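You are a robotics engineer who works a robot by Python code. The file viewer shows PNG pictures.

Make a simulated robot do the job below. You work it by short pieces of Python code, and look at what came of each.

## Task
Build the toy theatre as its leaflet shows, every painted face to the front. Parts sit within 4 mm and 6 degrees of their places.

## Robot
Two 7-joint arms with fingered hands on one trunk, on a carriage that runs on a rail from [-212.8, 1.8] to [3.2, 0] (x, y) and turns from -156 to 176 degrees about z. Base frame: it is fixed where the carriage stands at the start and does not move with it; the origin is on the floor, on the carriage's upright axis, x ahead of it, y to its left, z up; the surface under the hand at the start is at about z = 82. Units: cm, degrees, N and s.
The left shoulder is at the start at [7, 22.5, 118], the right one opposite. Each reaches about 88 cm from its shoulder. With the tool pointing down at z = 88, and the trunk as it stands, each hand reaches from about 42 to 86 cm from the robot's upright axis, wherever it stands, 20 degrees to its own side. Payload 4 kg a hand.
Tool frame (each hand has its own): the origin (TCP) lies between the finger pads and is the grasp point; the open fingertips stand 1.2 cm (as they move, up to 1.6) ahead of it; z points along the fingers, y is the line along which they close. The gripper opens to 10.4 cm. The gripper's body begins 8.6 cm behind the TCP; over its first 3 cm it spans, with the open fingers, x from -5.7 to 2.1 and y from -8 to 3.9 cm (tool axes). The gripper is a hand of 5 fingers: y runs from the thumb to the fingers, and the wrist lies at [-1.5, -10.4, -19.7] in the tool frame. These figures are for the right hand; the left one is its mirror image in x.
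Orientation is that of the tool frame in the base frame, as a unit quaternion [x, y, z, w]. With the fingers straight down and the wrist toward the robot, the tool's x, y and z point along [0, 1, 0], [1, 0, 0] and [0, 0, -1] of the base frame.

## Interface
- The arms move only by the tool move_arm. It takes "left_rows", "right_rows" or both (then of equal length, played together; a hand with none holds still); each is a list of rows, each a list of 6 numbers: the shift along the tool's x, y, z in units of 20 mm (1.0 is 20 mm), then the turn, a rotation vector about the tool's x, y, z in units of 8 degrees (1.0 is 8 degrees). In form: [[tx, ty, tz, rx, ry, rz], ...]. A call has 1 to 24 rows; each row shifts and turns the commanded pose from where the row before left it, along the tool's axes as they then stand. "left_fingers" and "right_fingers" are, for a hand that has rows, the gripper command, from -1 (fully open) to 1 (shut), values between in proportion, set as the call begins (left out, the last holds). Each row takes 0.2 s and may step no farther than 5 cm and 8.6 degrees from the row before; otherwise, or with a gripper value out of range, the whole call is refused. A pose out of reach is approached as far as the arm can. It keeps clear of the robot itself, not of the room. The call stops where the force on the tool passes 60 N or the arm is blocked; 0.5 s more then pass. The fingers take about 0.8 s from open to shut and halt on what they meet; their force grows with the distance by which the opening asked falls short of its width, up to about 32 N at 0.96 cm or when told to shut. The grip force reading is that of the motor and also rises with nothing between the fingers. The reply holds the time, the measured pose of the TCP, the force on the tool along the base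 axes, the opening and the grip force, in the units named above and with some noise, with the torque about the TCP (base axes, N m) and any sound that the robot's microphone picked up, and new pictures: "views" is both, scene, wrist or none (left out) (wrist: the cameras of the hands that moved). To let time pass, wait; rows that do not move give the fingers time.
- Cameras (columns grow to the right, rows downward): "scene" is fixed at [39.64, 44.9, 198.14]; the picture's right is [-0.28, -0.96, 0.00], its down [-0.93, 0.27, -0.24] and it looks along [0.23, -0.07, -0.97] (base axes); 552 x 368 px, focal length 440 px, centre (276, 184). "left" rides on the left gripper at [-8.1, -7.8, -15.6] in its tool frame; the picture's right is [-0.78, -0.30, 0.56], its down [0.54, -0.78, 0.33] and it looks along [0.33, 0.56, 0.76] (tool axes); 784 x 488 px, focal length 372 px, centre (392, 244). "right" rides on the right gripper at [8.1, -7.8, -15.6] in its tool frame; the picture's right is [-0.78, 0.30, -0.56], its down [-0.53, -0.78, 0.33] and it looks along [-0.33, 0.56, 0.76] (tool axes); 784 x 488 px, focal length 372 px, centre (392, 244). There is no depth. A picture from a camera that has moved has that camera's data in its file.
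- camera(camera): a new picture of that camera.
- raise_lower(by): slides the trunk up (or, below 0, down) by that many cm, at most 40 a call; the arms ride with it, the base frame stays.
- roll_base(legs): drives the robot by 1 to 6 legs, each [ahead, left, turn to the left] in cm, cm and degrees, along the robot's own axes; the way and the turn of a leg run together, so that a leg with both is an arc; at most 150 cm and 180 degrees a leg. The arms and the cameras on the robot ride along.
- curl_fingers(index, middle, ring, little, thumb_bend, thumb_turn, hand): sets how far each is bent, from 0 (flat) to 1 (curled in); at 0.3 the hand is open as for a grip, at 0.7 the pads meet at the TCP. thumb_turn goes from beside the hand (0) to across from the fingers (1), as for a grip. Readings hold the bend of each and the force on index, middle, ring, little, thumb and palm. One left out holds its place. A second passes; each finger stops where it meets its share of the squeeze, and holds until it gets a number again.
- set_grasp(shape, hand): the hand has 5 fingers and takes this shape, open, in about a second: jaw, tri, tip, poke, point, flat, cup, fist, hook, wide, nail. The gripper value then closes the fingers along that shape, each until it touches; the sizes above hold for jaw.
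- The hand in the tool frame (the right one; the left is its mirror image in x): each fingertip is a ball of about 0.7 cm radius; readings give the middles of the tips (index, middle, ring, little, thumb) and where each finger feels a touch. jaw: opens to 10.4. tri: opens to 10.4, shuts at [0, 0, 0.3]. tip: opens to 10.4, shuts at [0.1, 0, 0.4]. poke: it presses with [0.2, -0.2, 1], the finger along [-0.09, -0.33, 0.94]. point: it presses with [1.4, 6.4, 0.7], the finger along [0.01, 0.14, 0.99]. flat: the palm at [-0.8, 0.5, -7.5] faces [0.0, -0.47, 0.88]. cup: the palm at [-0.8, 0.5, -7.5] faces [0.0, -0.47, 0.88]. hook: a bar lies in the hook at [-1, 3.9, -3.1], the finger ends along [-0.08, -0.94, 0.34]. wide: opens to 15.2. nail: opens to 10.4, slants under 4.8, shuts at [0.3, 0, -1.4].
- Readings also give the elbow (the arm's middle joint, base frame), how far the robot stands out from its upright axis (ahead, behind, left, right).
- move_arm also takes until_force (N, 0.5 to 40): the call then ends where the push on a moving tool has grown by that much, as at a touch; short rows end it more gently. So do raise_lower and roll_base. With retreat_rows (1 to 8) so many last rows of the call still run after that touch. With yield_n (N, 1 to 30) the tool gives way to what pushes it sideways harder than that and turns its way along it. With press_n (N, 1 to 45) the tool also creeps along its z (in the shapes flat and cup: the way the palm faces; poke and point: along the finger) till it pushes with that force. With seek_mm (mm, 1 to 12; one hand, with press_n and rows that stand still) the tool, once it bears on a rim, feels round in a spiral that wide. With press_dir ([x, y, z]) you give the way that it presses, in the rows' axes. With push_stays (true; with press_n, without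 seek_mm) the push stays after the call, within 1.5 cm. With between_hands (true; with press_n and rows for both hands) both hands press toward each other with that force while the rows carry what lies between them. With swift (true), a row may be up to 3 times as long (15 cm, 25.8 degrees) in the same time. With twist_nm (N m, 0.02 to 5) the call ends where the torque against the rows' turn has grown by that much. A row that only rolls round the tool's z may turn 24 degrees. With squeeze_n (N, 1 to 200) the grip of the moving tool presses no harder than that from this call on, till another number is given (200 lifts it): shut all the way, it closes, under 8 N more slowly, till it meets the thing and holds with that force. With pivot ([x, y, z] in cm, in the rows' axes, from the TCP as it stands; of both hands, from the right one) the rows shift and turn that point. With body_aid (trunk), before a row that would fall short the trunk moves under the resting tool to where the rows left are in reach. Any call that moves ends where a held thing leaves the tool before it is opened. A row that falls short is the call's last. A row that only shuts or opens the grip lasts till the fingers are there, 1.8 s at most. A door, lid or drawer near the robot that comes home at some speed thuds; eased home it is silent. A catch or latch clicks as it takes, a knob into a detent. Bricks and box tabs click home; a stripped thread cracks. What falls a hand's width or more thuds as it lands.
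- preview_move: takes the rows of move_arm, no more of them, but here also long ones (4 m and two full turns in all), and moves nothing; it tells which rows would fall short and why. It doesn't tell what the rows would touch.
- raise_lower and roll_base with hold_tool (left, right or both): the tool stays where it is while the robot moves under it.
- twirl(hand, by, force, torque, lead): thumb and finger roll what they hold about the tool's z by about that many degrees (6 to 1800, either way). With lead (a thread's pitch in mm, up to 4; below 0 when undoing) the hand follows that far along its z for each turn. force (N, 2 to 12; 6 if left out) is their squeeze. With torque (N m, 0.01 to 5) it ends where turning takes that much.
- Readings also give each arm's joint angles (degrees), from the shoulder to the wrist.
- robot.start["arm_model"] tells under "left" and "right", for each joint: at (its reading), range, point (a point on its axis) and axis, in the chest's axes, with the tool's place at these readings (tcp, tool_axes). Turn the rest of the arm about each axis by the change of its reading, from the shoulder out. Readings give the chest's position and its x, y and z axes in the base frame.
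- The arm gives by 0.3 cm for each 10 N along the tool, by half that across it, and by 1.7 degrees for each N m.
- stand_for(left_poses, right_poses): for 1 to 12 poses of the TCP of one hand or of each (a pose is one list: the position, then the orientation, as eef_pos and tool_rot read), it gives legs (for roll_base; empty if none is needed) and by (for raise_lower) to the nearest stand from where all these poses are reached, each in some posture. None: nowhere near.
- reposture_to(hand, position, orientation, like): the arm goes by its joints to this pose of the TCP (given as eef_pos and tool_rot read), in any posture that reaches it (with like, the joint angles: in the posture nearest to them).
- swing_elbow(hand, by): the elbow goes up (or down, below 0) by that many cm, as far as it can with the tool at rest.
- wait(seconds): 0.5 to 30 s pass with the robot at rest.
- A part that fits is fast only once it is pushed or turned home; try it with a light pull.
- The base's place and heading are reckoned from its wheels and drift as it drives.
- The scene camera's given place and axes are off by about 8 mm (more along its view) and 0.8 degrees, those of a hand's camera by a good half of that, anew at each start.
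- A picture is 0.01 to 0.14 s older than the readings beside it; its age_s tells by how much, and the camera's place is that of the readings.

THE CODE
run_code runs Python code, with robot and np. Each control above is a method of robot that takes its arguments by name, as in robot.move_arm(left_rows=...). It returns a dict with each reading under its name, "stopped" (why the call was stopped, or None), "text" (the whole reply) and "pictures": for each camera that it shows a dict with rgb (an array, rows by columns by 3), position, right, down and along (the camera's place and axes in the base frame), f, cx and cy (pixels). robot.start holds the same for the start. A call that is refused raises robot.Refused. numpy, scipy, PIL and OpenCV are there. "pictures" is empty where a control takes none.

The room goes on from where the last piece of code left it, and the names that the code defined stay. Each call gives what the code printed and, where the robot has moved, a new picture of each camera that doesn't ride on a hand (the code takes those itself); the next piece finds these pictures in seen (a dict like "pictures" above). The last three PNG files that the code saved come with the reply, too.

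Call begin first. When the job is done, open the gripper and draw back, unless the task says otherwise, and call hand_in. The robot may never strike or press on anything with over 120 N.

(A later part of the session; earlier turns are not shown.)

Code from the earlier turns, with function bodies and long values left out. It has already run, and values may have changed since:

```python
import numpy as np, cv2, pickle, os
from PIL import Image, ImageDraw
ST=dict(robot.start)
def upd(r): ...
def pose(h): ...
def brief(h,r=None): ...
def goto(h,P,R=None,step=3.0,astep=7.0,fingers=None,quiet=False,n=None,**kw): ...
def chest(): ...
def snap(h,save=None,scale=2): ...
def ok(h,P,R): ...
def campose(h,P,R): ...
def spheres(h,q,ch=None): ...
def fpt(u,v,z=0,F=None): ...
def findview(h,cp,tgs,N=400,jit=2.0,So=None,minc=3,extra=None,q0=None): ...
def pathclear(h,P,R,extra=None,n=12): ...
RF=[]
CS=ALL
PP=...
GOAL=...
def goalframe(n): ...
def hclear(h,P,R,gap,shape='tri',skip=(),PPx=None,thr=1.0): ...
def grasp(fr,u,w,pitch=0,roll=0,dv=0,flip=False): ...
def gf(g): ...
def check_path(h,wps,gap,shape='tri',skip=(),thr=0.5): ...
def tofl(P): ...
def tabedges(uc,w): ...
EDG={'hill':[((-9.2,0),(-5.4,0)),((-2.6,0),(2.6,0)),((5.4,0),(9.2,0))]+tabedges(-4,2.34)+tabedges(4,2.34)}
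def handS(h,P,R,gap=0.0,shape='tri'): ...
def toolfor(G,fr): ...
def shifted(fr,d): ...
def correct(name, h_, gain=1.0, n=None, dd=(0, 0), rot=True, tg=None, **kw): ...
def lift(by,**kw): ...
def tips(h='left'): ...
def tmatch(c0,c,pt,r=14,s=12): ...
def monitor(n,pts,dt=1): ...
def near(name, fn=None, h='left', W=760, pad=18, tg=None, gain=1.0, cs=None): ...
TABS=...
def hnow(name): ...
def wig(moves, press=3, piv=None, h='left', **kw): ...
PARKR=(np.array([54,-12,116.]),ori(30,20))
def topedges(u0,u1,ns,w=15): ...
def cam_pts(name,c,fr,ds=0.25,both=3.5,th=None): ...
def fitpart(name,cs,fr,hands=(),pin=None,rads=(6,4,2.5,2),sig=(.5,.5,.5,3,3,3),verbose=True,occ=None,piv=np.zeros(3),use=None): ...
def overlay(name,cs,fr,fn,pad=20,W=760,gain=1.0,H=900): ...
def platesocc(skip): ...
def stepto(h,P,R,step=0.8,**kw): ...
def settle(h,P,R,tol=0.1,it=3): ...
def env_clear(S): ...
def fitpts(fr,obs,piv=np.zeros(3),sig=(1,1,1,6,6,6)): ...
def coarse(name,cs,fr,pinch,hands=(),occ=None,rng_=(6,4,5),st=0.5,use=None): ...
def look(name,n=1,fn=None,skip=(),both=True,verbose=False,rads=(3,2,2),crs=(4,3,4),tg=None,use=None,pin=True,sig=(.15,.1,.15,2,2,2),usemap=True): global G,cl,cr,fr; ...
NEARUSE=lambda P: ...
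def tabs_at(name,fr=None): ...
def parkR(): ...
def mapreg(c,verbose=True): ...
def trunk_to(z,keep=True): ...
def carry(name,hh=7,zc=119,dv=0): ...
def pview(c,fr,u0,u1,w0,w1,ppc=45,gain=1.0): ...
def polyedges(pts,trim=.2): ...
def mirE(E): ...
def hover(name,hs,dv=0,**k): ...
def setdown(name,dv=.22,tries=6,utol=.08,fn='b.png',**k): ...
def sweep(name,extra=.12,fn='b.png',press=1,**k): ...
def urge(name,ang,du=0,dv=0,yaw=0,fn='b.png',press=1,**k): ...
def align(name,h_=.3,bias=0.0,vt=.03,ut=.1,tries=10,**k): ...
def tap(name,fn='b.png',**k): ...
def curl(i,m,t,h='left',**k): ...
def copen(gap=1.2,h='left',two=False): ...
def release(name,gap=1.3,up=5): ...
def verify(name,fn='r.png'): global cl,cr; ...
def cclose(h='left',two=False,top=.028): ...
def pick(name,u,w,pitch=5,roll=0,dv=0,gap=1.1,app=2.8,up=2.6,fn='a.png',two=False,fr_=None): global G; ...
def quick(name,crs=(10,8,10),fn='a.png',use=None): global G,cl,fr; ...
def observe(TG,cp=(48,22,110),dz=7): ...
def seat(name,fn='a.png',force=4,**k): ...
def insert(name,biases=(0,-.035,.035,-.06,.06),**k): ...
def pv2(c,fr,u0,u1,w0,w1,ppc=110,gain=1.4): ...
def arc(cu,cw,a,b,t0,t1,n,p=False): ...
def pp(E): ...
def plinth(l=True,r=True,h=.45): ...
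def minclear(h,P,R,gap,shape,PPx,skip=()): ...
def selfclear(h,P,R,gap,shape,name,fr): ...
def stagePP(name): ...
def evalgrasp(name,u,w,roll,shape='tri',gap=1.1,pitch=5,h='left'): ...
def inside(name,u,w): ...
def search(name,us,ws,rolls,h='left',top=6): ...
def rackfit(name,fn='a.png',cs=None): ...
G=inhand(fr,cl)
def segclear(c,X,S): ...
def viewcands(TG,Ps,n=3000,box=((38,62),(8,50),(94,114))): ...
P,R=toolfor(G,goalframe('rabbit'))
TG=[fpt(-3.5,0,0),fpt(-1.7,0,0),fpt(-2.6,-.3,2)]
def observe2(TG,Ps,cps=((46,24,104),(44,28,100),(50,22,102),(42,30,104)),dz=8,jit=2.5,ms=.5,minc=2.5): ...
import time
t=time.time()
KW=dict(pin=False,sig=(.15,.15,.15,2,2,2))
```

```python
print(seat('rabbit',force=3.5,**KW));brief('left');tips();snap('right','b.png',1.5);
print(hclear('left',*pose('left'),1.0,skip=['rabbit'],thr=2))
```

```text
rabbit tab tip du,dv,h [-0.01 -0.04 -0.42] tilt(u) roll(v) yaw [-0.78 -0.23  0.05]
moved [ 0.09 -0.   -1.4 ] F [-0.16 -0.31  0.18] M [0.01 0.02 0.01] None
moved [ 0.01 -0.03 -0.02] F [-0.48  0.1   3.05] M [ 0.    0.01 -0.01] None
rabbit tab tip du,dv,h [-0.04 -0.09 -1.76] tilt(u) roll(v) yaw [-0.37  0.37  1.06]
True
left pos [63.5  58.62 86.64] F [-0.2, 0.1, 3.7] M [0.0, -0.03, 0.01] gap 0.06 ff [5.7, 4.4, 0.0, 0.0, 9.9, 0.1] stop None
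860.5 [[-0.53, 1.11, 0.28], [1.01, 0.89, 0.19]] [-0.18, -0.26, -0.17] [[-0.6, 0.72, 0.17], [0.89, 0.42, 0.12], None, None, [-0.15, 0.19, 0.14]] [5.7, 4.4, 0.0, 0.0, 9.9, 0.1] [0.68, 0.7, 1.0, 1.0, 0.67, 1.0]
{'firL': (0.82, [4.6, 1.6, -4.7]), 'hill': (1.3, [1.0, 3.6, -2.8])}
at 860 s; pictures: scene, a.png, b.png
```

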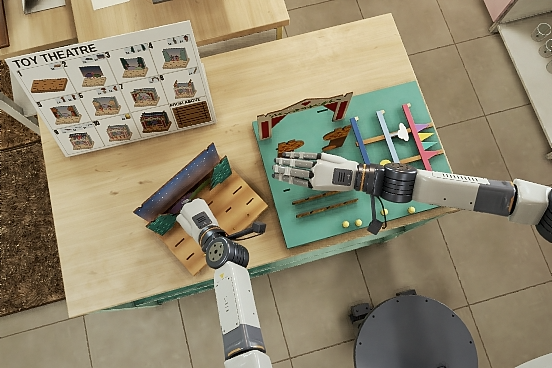

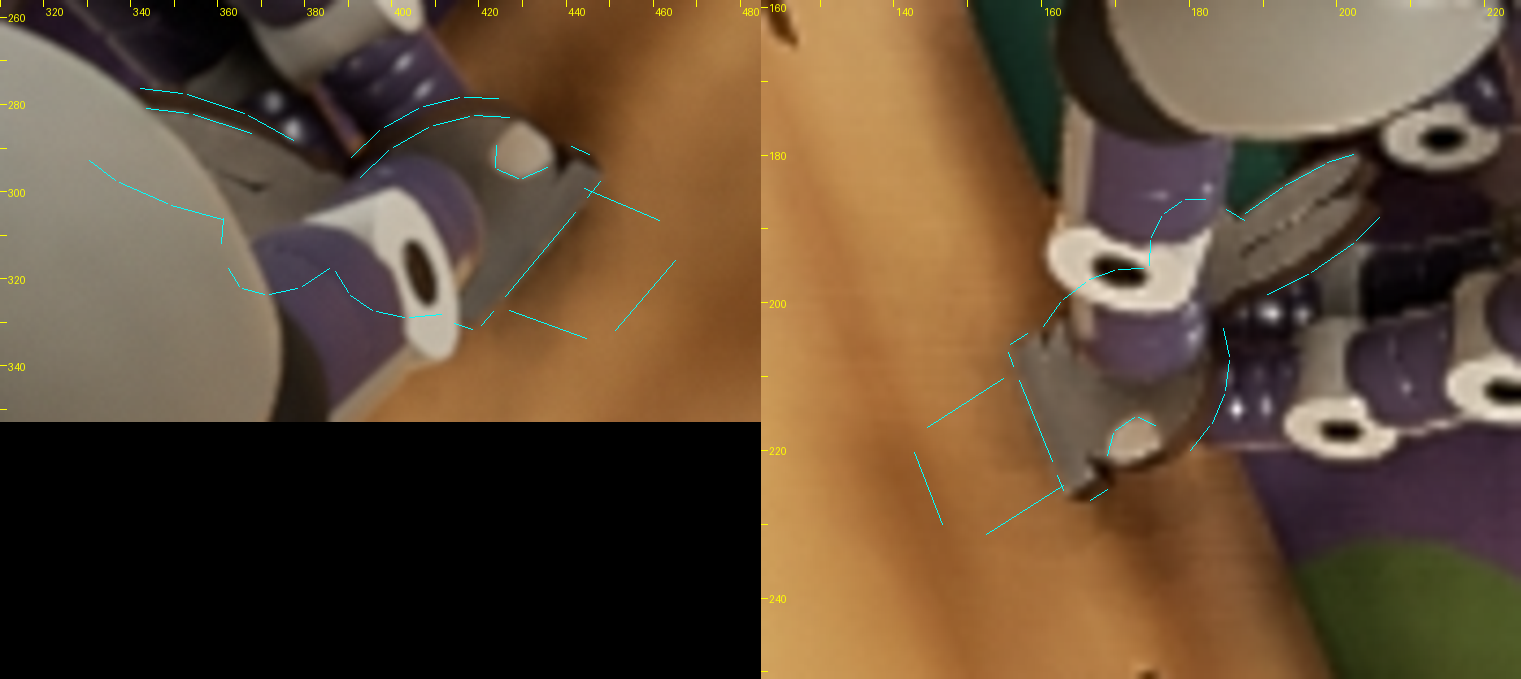

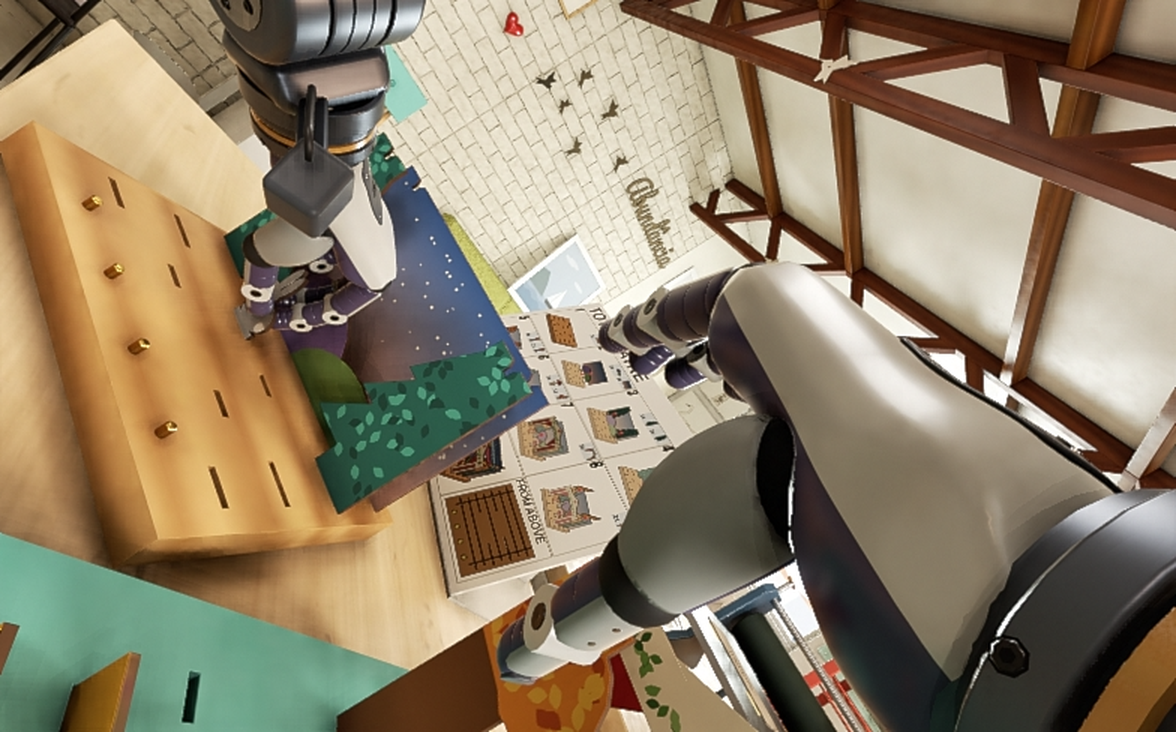

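```python
def release2(name,gap=1.2,up=6,two=False,y0=None):
    T=np.array(ST['left_fingertips'])
    if y0 is None: y0=((T[0,1] if two else (T[0,1]+T[1,1])/2)+T[4,1])/2
    bf=.70-(gap/2+y0)/13;bt=.70-(gap/2-y0)/13;print('y0',y0,bf,bt)
    f=.70-(.15+y0)/13;t=.70-(.15-y0)/13
    curl(f,1.0 if two else f,t);curl(bf-.003,1.0 if two else bf,bt);brief('left');tips();PP[name]=goalframe(name)
    r=lift(up,until_force=3);brief('left')
release2('rabbit');verify('rabbit')
```

```text
y0 0.37 0.6253846153846153 0.6823076923076923
left pos [63.52 58.71 86.51] F [0.0, 0.6, -0.4] M [-0.04, 0.01, 0.03] gap 1.36 ff [0.0, 0.1, 0.0, 0.1, 0.0, 0.0] stop None
862.7 [[-0.67, 1.7, 0.36], [1.12, 1.75, 0.42]] [-0.01, -1.04, 0.33] [[-0.62, 0.72, 0.16], None, None, None, [0.14, -0.16, 0.63]] [0.0, 0.1, 0.0, 0.1, 0.0, 0.0] [0.62, 0.62, 1.0, 1.0, 0.68, 1.0]
left pos [63.58 58.71 92.38] F [0.4, -0.1, -0.9] M [0.0, 0.0, -0.01] gap 1.36 ff [0.0, 0.0, 0.1, 0.0, 0.0, 0.0] stop None
rabbit tab tip du,dv,h [-0.02 -0.08 -1.77] tilt(u) roll(v) yaw [-0.78 -0.27 -0.17]
at 867 s; pictures: scene, r.png
```

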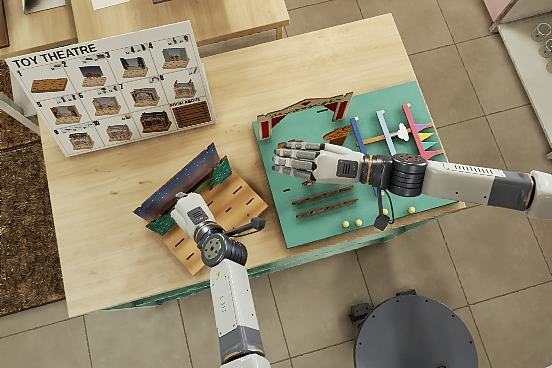

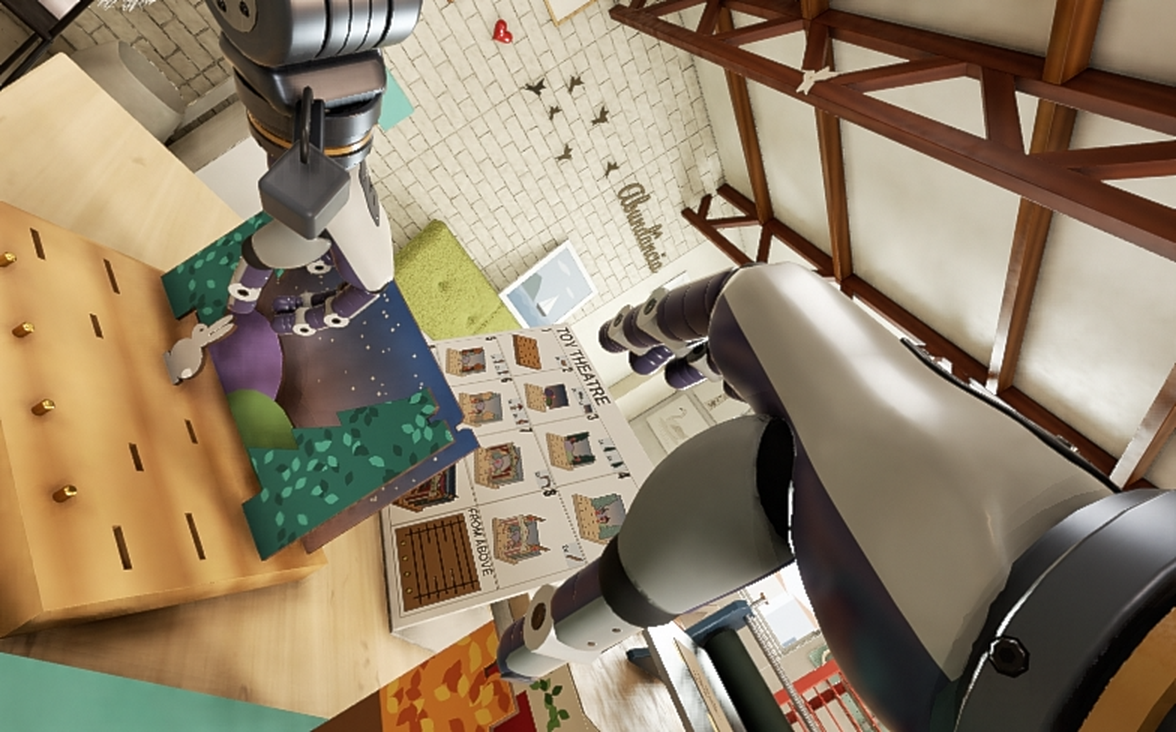

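```python
def cclose(h='left',two=False,top=None):
    seq=[(.685,.685,.689),(.699,.695,.703),(.714,.699,.714)] if not two else [(.685,1,.689),(.701,1,.705),(.721,1,.718)]
    for a in seq: curl(*a,h)
    upd(robot.wait(seconds=1.0));tips(h)
def fetch(name,u,w,roll,app,two=False,zc=106,gap=1.1,up=2.8,pitch=5):
    Pg,Rg=grasp(PP[name],u,w,pitch,roll);P0,R0=pose('left');zc=max(zc,Pg[2]+app+3)
    W=[(P0,R0),(np.r_[P0[:2],max(zc,P0[2])],R0),(np.r_[Pg[:2],max(zc,P0[2])],Rg),(Pg+[0,0,app+3],Rg)]
    cp=check_path('left',W,1.4,thr=.4);print(cp)
    if cp: return False
    for P,R in W[1:]:
        if not ok('left',P,R):return False
        goto('left',P,R,step=2,astep=5,quiet=True)
    copen(gap,two=two);f=rackfit(name,'c.png')
    if np.linalg.norm(f[0]-PP[name][0])>.25: return False
    return pick(name,u,w,pitch=pitch,roll=roll,app=app,up=up,two=two,gap=gap,fn='b.png')
parkR();lift(-3)
if fetch('house',0,3.55,-4,2.9): G0=G;quick('house',crs=(14,8,20))
```

```text
{}
house seen offset [ 0.01  0.01 -0.  ]
clearance {'house': (0.39, [0.0, -1.3, 0.3], [64.1, 22.0, 89.9])}
settled err [0.06 0.07 0.07]
left pos [64.11 22.01 88.03] F [-0.4, -0.1, 0.0] M [0.0, -0.01, -0.02] gap 1.4 ff [0.0, 0.0, 0.1, 0.1, 0.1, 0.0] stop None
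[-0.02  0.02 -0.07]
891.5 [[-0.73, 0.67, 0.25], [1.15, 0.84, 0.45]] [-0.17, -0.74, 0.33] [[-0.72, 0.21, 0.29], [1.13, 0.37, 0.25], None, None, [-0.1, -0.08, 0.32]] [6.8, 1.0, 0.0, 0.1, 7.5, 0.1] [0.7, 0.68, 1.0, 1.0, 0.7, 1.0]
left pos [64.08 22.08 88.09] F [-0.5, 0.7, 0.2] M [-0.01, -0.01, 0.02] gap 0.01 ff [6.8, 1.0, 0.0, 0.1, 7.5, 0.1] stop None
left pos [64.12 22.02 90.84] F [-0.4, 0.0, -0.3] M [-0.04, -0.01, -0.02] gap 0.0 ff [6.1, 1.7, 0.0, 0.1, 7.8, 0.0] stop None
894.9 [[-0.73, 0.67, 0.25], [1.08, 1.0, 0.43]] [-0.03, -0.74, 0.32] [[-0.75, 0.1, 0.33], [1.21, 0.36, 0.41], None, None, [-0.11, -0.11, 0.34]] [6.2, 1.8, 0.1, 0.0, 7.8, 0.1] [0.71, 0.68, 1.0, 1.0, 0.7, 1.0]
change [ 1.45 -0.99 -6.61] foot [64.28 21.87 85.24]
at 895 s; pictures: scene, c.png, b.png, a.png
```

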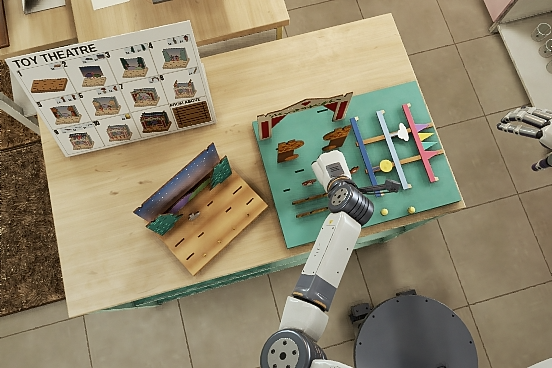

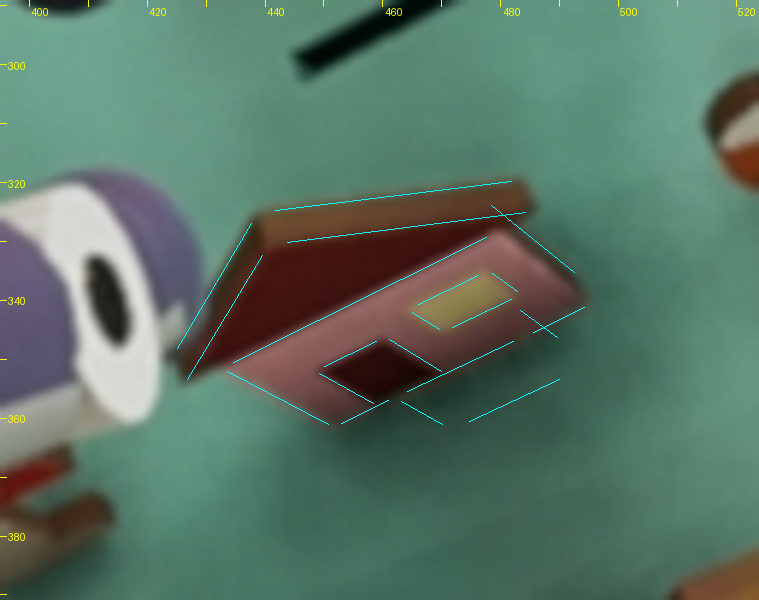

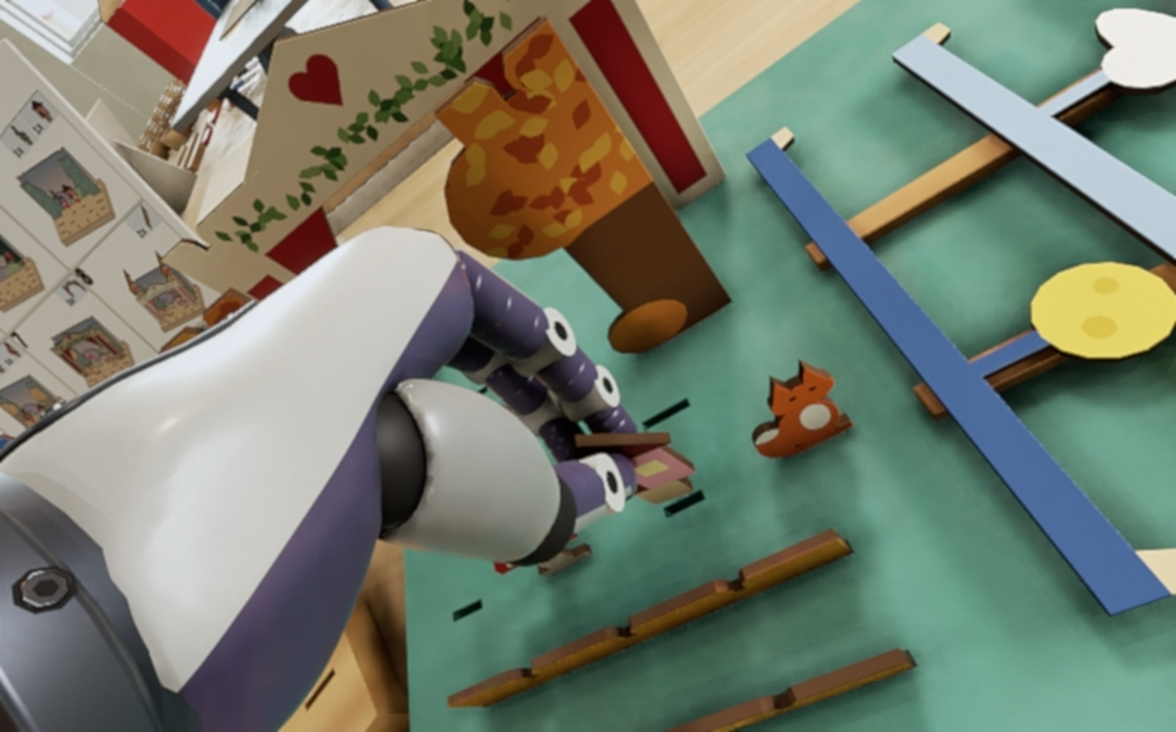

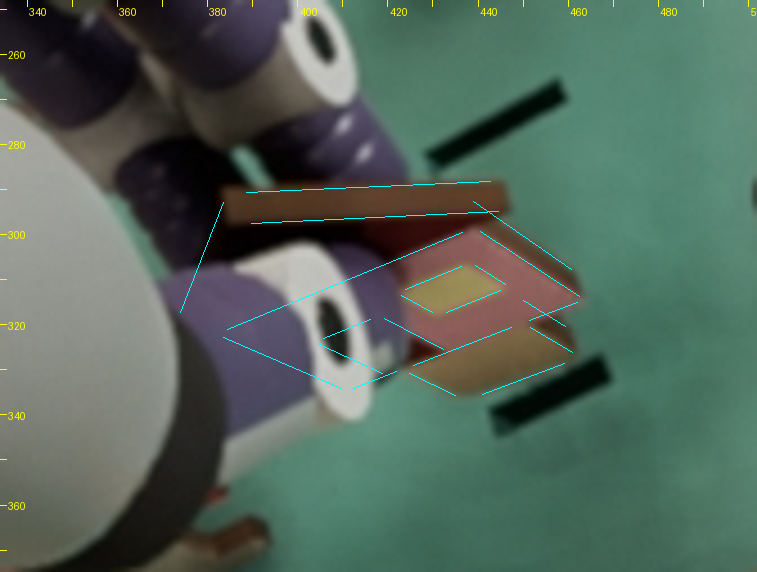

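```python
def bring(name,zc=105,hh=6,dv=-.4,us=None,cps=None):
    P,R=toolfor(G,goalframe(name));print('goal clearance',check_path('left',[(P+[0,0,zc-P[2]],R),(P,R)],.6,skip=[name],thr=1.5))
    if not carry(name,hh=hh,zc=zc,dv=dv):return False
    u,v=GOAL[name];TG=[fpt(u+t+s,v,0) for t in TABS[name] for s in(-.9,.9)]+[fpt(u+TABS[name][0],v-.3,2)]
    if not observe2(TG,[(P+[0,0,2],R),(P+[0,0,3.5],R)],dz=hh+2,**({'cps':cps} if cps else {})):return False
    look(name,crs=(5,5,8),pin=False,sig=(.2,.2,.2,3,3,3),fn='a.png');return True
if bring('house'):
    hover('house',[3.5],dv=-.2,crs=(2,2,3),**KW);hover('house',[1.3],dv=0,crs=(2,2,3),fn='a.png',**KW)
    print(hclear('left',*toolfor(G,goalframe('house')),.6,skip=['house'],thr=2));brief('left');snap('right','b.png',1.5);
```

```text
goal clearance {'firR': (1.34, [-1.0, 2.1, -1.2], [66.2, 54.3, 88.2])}
left pos [ 63.86  22.01 105.16] F [0.6, 0.1, 0.1] M [0.03, 0.0, 0.04] gap 0.0 ff [6.0, 1.8, 0.1, 0.0, 7.8, 0.1] stop None
left at [65.8  54.05 96.04] err [-0.05 -0.08  0.07] aerr 0.3 F [0.2, 0.2, -0.4] gap 0.0 stop None
views 13 3
views 2 0
views 7 0
views 5 1
4
NO [54.06 34.38 99.2 ] right hand would fall short: row 6, 9, 10, 11 (row 6: joint 5, 7 at its end (1 is at the shoulder); short by 1.1 cm and 1.0 degrees; another posture of the arm reaches the last pose; with body_aid the robot looks for a place from which the rows are in reach)
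NO [ 59.2   30.41 106.56] right hand would fall short: row 5, 6, 7 (row 5: joint 5 at its end (1 is at the shoulder); short by 3.2 cm and 5.0 degrees; another posture of the arm reaches the last pose; with body_aid the robot looks for a place from which the rows are in reach)
right at [39.31 35.57 95.94] err [-0.38  0.07 -0.31] aerr 0.2 F [0.1, 0.0, 0.0] gap 10.19 stop None
observer [ 43.15  20.89 109.14] [ 21.22 -36.05  24.76] 1.9279863842876885
house tab tip du,dv,h [ 0.08 -0.41  6.04] tilt(u) roll(v) yaw [ 0.23 -0.28 -0.16]
house tab tip du,dv,h [-0.02 -0.17  3.58] tilt(u) roll(v) yaw [-0.15 -0.17 -0.44]
house tab tip du,dv,h [0.05 0.09 1.25] tilt(u) roll(v) yaw [ 0.12  0.31 -0.17]
{'firR': (1.37, [-1.0, 2.1, -1.2]), 'hill': (1.59, [1.0, 2.7, -1.4]), 'rabbit': (1.6, [4.6, 1.6, -4.3])}
left pos [66.33 54.45 91.28] F [-0.4, -0.4, 1.1] M [0.01, -0.03, 0.0] gap 0.0 ff [5.9, 1.8, 0.1, 0.0, 7.9, 0.0] stop None
at 915 s; pictures: scene, a.png, b.png
```

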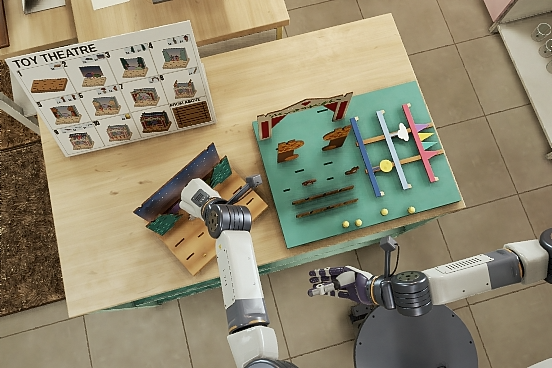

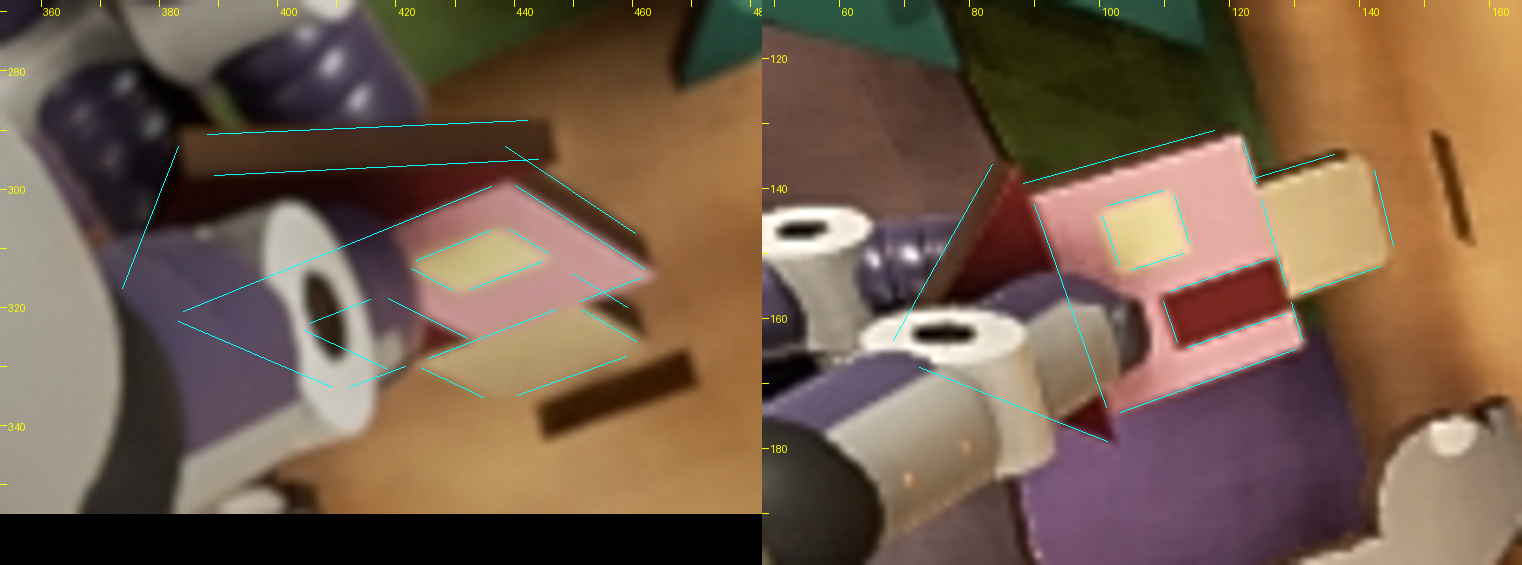

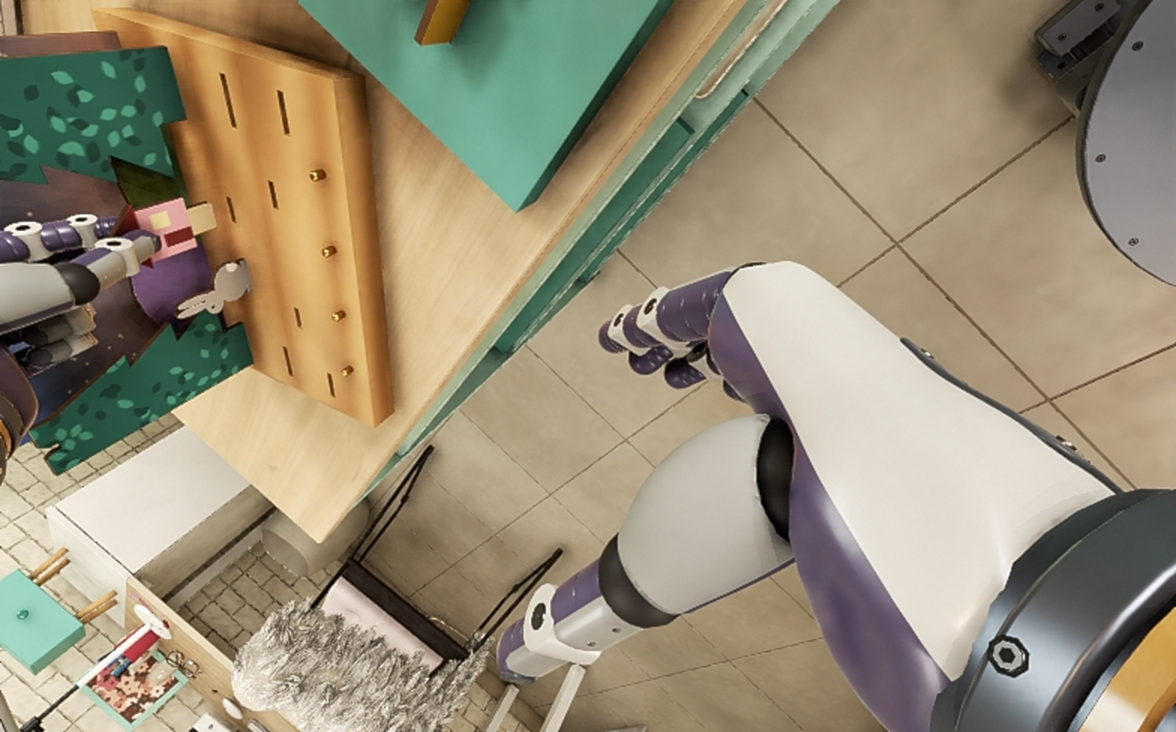

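```python
OBS1=pose('right'),list(ST['right_joint angles'])
res=insert('house',**KW);print(res);brief('left');tips()
```

```text
final clearance {}
house tab tip du,dv,h [ 0.05 -0.05  0.52] tilt(u) roll(v) yaw [ 0.09  0.05 -0.18]
house tab tip du,dv,h [ 0.08 -0.06  0.31] tilt(u) roll(v) yaw [-0.1  -0.26 -0.42]
house tab tip du,dv,h [0.   0.03 0.3 ] tilt(u) roll(v) yaw [ 0.05 -0.16  0.1 ]
house tab tip du,dv,h [-0.    0.02  0.3 ] tilt(u) roll(v) yaw [ 0.03 -0.18 -0.  ]
tap False [0.6, 0.0, 0.0]
house tab tip du,dv,h [-0.05  0.02 -0.45] tilt(u) roll(v) yaw [-0.04 -0.02  0.28]
house tab tip du,dv,h [-0.05  0.02 -0.45] tilt(u) roll(v) yaw [-0.04 -0.02  0.28]
moved [ 0.26 -0.07 -1.45] F [-0.18 -0.03  0.17] M [-0.01 -0.02 -0.02] None
moved [ 0.01 -0.   -0.03] F [-0.53  0.1   3.09] M [0.06 0.   0.  ] None
house tab tip du,dv,h [-0.   -0.01 -1.82] tilt(u) roll(v) yaw [-0.04 -0.05  0.45]
True
left pos [66.22 54.19 88.05] F [-1.1, -0.1, 3.4] M [-0.03, 0.01, 0.01] gap 0.0 ff [6.7, 1.9, 0.0, 0.0, 8.6, 0.0] stop None
926.4 [[-0.73, 0.59, 0.34], [1.08, 1.0, 0.43]] [-0.03, -0.74, 0.32] [[-0.73, 0.25, 0.25], [1.15, 0.53, 0.39], None, None, [-0.12, -0.04, 0.28]] [6.7, 1.9, 0.0, 0.0, 8.6, 0.0] [0.71, 0.67, 1.0, 1.0, 0.71, 1.0]
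at 926 s; pictures: scene, b.png, a.png
```

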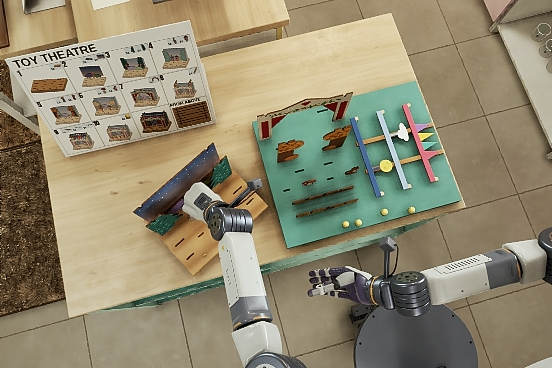

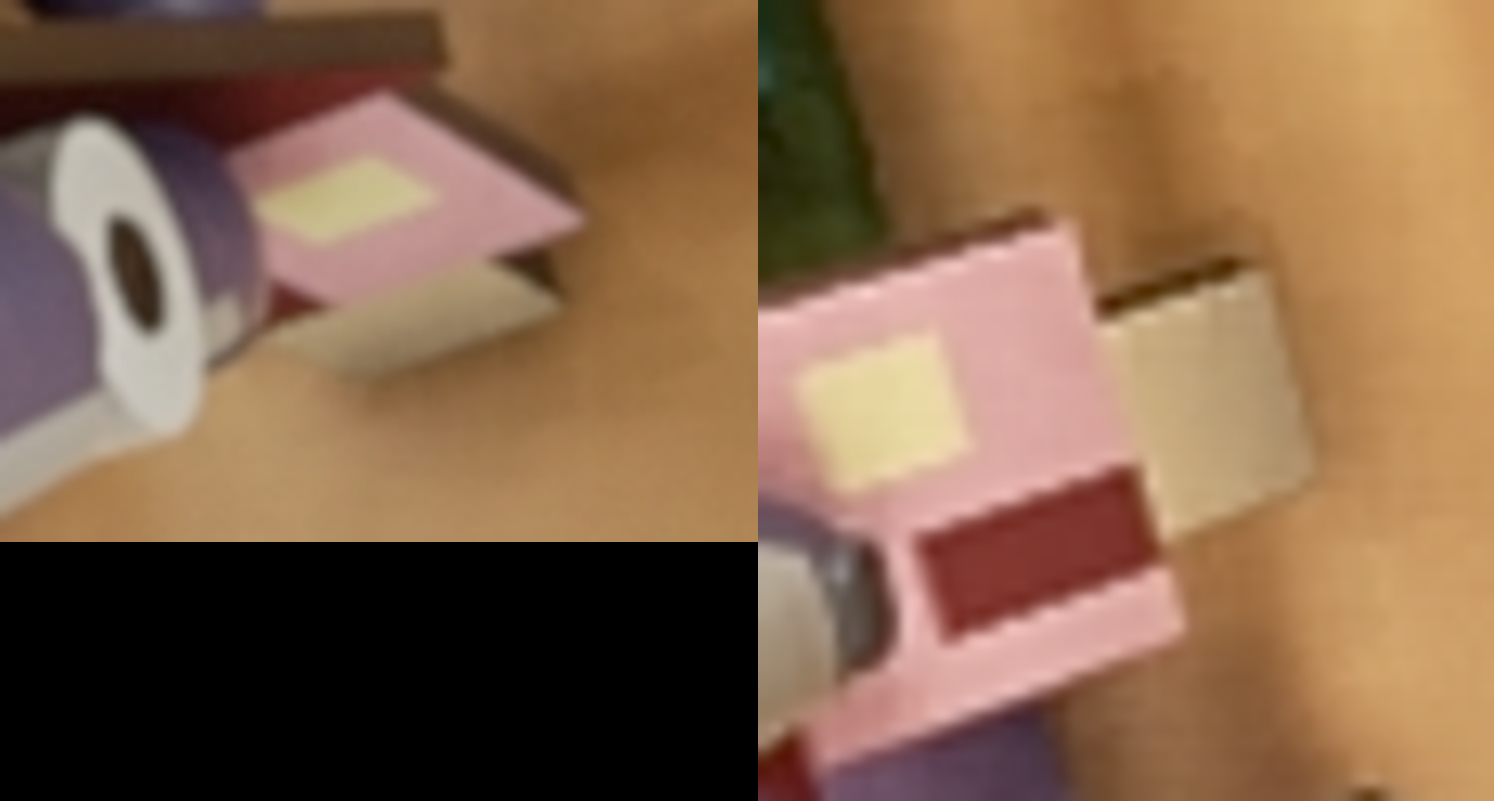

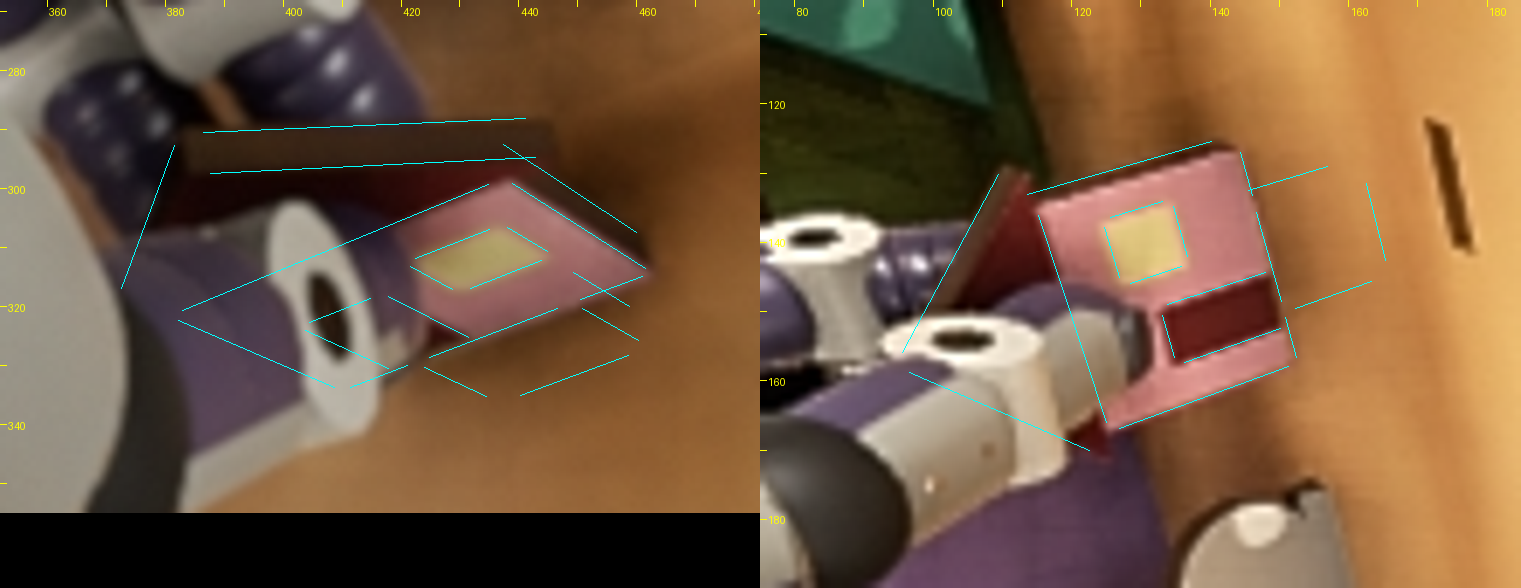

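```python
release2('house');verify('house')
best=sorted(list(RF)+list(CS),key=lambda c:np.linalg.norm(c['position']-[55,25,100]))
print([c['position'].round(0) for c in best[:8]])
Image.fromarray(np.hstack([pview(c,PP[n],-3,5.5,-.5,15.6,ppc=50,gain=1.4) if n=='treeL' else pview(c,PP[n],-5.5,3,-.5,15.6,ppc=50,gain=1.4) for c in (RF[3],RF[0]) for n in('treeL','treeR')])).save('a.png')
```

```text
y0 0.02749999999999997 0.6517307692307692 0.6559615384615384
left pos [66.15 54.2  87.91] F [0.3, 0.0, 0.3] M [0.02, 0.01, 0.01] gap 1.5 ff [0.0, 0.0, 0.0, 0.0, 0.1, 0.1] stop None
928.5 [[-0.59, 1.49, 0.33], [1.08, 1.36, 0.48]] [0.1, -1.35, 0.28] [[-0.73, 0.25, 0.25], [1.15, 0.53, 0.39], None, None, [-0.12, -0.04, 0.28]] [0.0, 0.0, 0.0, 0.0, 0.1, 0.1] [0.64, 0.65, 1.0, 1.0, 0.65, 1.0]
left pos [66.21 54.28 93.75] F [-0.4, 0.1, -0.3] M [0.01, 0.0, 0.02] gap 1.51 ff [0.1, 0.0, 0.1, 0.1, 0.0, 0.0] stop None
house tab tip du,dv,h [ 0.01 -0.03 -1.81] tilt(u) roll(v) yaw [-0.22 -0.14  0.12]
[array([ 44.,  25., 100.]), array([ 44.,  25., 100.]), array([ 49.,  24., 112.]), array([ 49.,  24., 112.]), array([ 52.,  14., 116.]), array([ 52.,  14., 116.]), array([ 50.,  31., 119.]), array([ 50.,  31., 119.])]
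at 933 s; pictures: scene, r.png, a.png
```

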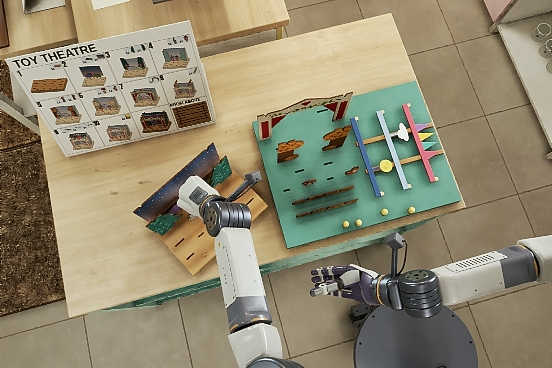

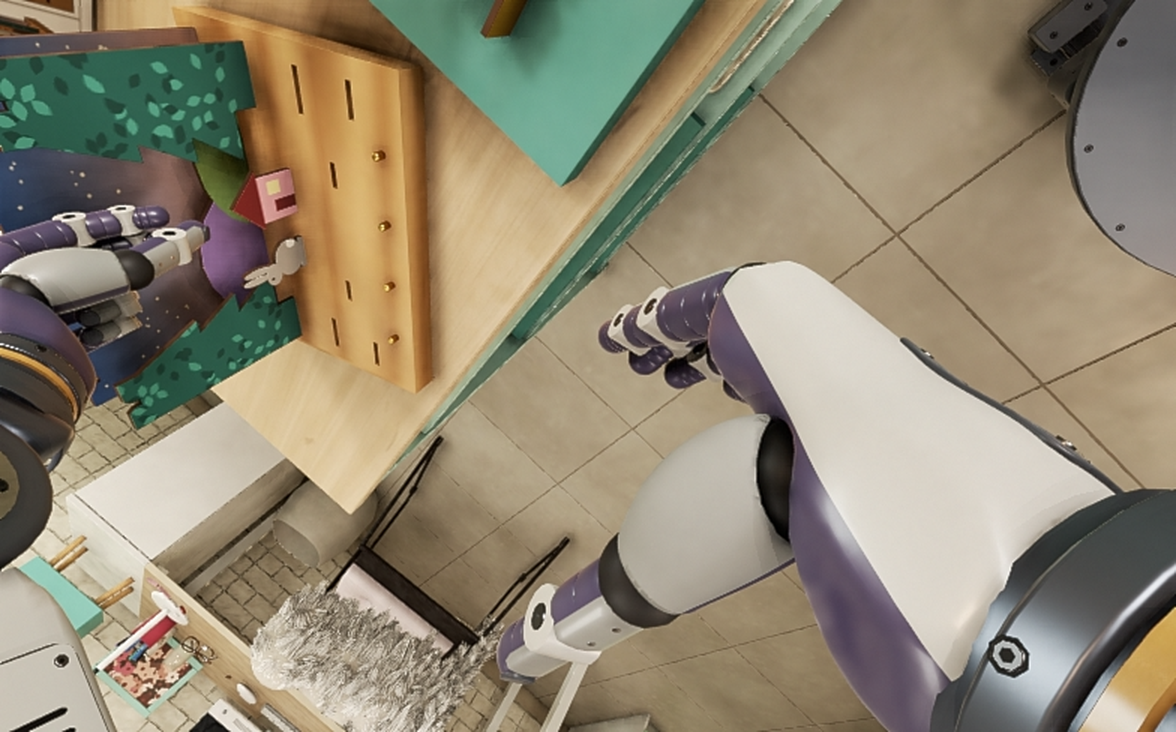

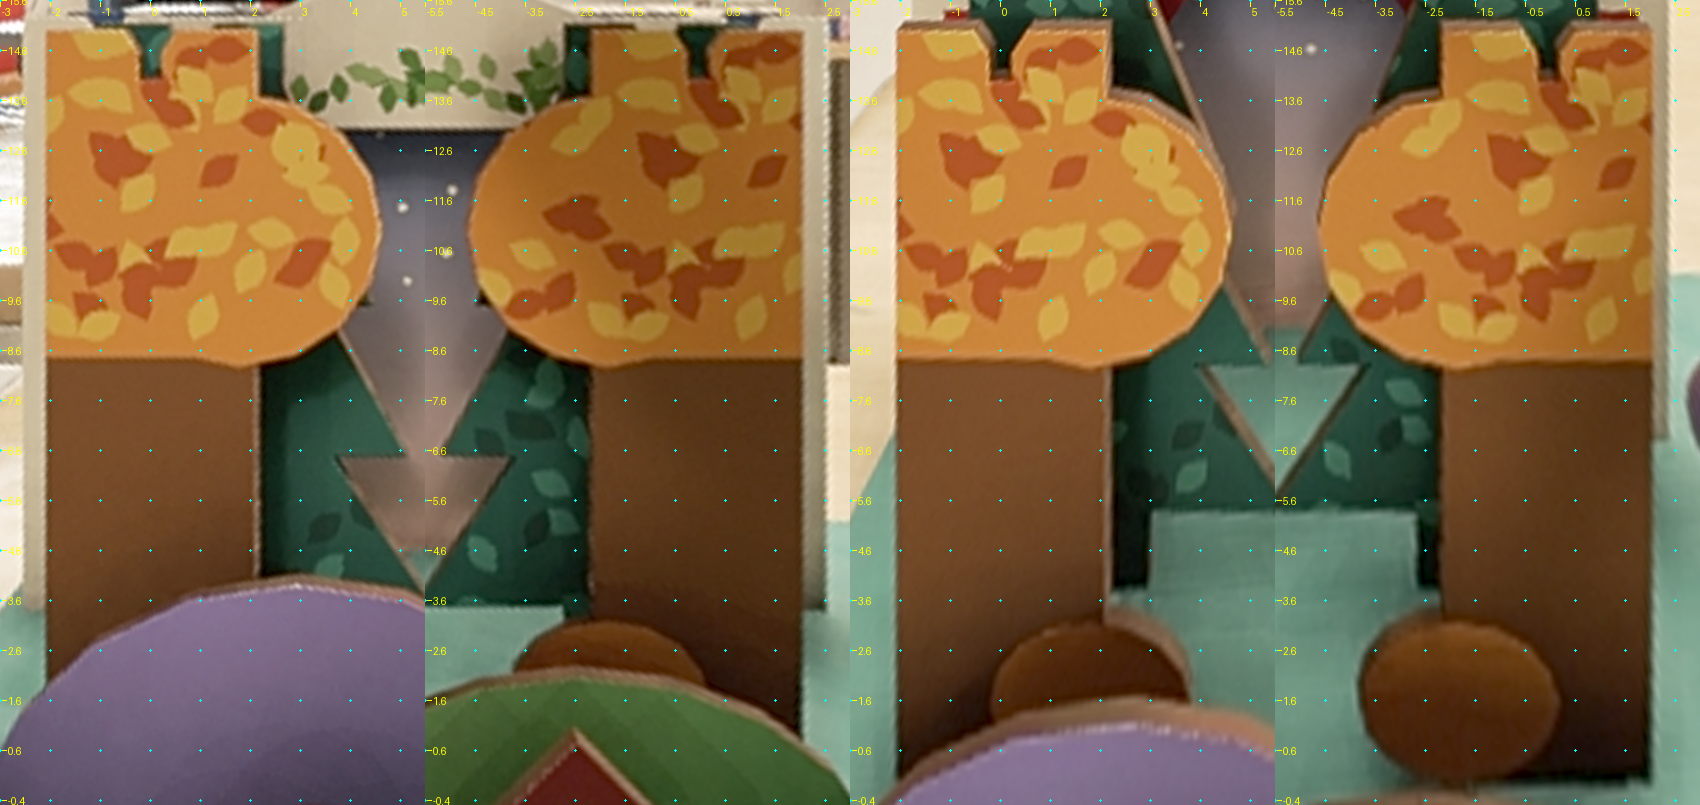

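```python
EDG['treeL']=[((-.7,15),(-1.9,15)),((1.9,15),(.7,15)),((-2.05,14.8),(-2.05,.2)),((-1.35,0),(1.0,0),'p'),((2.05,3.5),(2.05,8.0)),((2.05,13.9),(2.05,14.8)),((-1.9,8.43),(.3,8.43),'p')]+arc(1.6,11,3,2.75,-72,72,8)+arc(1.8,1.6,2,1.6,-70,75,6)+arc(1.8,1.6,2,1.6,100,240,6,True)+tabedges(0,2.94)
EDG['treeR']=mirE(EDG['treeL'])
for n in('treeL','treeR'):
    f=fitpart(n,[RF[3],RF[0],RF[2]],PP[n],sig=(.2,.2,.05,.3,.3,.3),rads=(3,2,2),use=lambda P:P[:,2]>3.5,verbose=False);print(n,f[0]-PP[n][0]);PP[n]=(np.r_[f[0][:2],84.2],PP[n][1])
overlay('treeR',[RF[0]],f,'t.png')
def pathR(P,R):
    print('right path clearance',pathclear('right',P,R,None).min())
pathR(*PARKR); print(ok('right',*PARKR))
```

```text
treeL [-0.08 -0.02  0.02]
treeR [-0.06  0.07 -0.01]
right path clearance 5.778810794736878
True
at 933 s; pictures: scene, t.png
```

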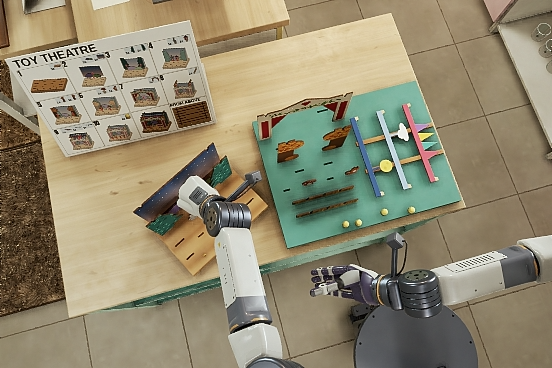

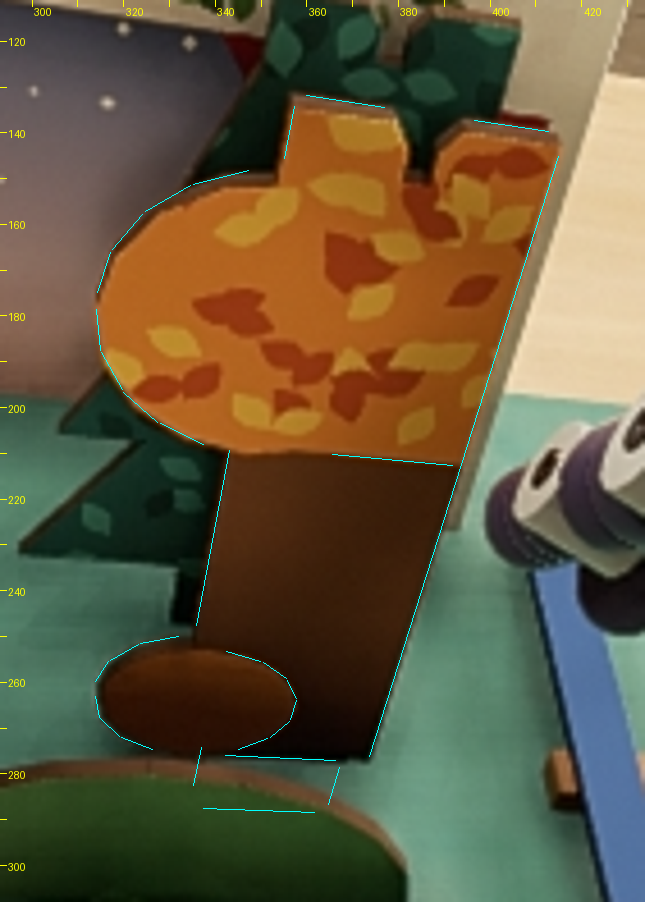

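```python
EDG['treeL'][4]=((2.1,3.5),(2.1,8.0));EDG['treeL'][5]=((2.12,13.9),(2.12,14.8));EDG['treeR']=mirE(EDG['treeL'])
def cclose(h='left',two=False,top=None):
    seq=[(.685,.685,.689),(.699,.696,.703),(.719,.705,.718)] if not two else [(.685,1,.689),(.701,1,.705),(.721,1,.718)]
    for a in seq: curl(*a,h)
    upd(robot.wait(seconds=1.0));tips(h)
goto('right',*PARKR,quiet=True);print(chest()[0]);lift(134.7-chest()[0][2])
if fetch('treeL',0,13.6,0,2.9): G0=G;quick('treeL',crs=(10,8,12))
```

```text
[  2.91  -0.   139.65]
{}
treeL seen offset [ 0.09  0.01 -0.02]
clearance {'treeL': (0.39, [0.0, -1.3, 0.3], [72.2, 32.2, 99.6])}
settled err [ 0.01 -0.05  0.  ]
left pos [72.23 32.25 98.09] F [0.2, 0.2, 0.1] M [0.01, -0.04, -0.03] gap 1.4 ff [0.0, 0.0, 0.1, 0.1, 0.1, 0.0] stop None
[ 0.04  0.07 -0.06]
958.4 [[-0.67, 0.7, 0.35], [1.19, 0.65, 0.36]] [0.02, -0.82, 0.21] [[-0.6, 0.21, 0.26], [1.1, 0.16, 0.47], None, None, [0.06, -0.24, 0.24]] [6.1, 2.2, 0.0, 0.1, 8.2, 0.1] [0.7, 0.69, 1.0, 1.0, 0.69, 1.0]
left pos [72.25 32.25 98.09] F [-0.2, 0.1, 0.1] M [-0.04, 0.0, 0.0] gap 0.01 ff [6.1, 2.2, 0.0, 0.1, 8.2, 0.1] stop None
left pos [ 72.2   32.22 101.02] F [-0.2, 0.6, -0.3] M [0.03, 0.0, -0.01] gap 0.15 ff [2.0, 0.9, 0.1, 0.1, 3.1, 0.0] stop None
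962.0 [[-0.57, 0.56, 0.48], [1.1, 0.72, 0.39]] [0.07, -0.83, 0.29] [[-0.52, 0.12, 0.23], [1.06, 0.11, 0.37], None, None, [-0.05, -0.28, 0.31]] [5.4, 2.6, 0.0, 0.0, 8.0, 0.0] [0.7, 0.7, 1.0, 1.0, 0.69, 1.0]
change [-0.6   1.97 -4.35] foot [72.03 32.85 85.18]
at 962 s; pictures: scene, c.png, b.png, a.png
```

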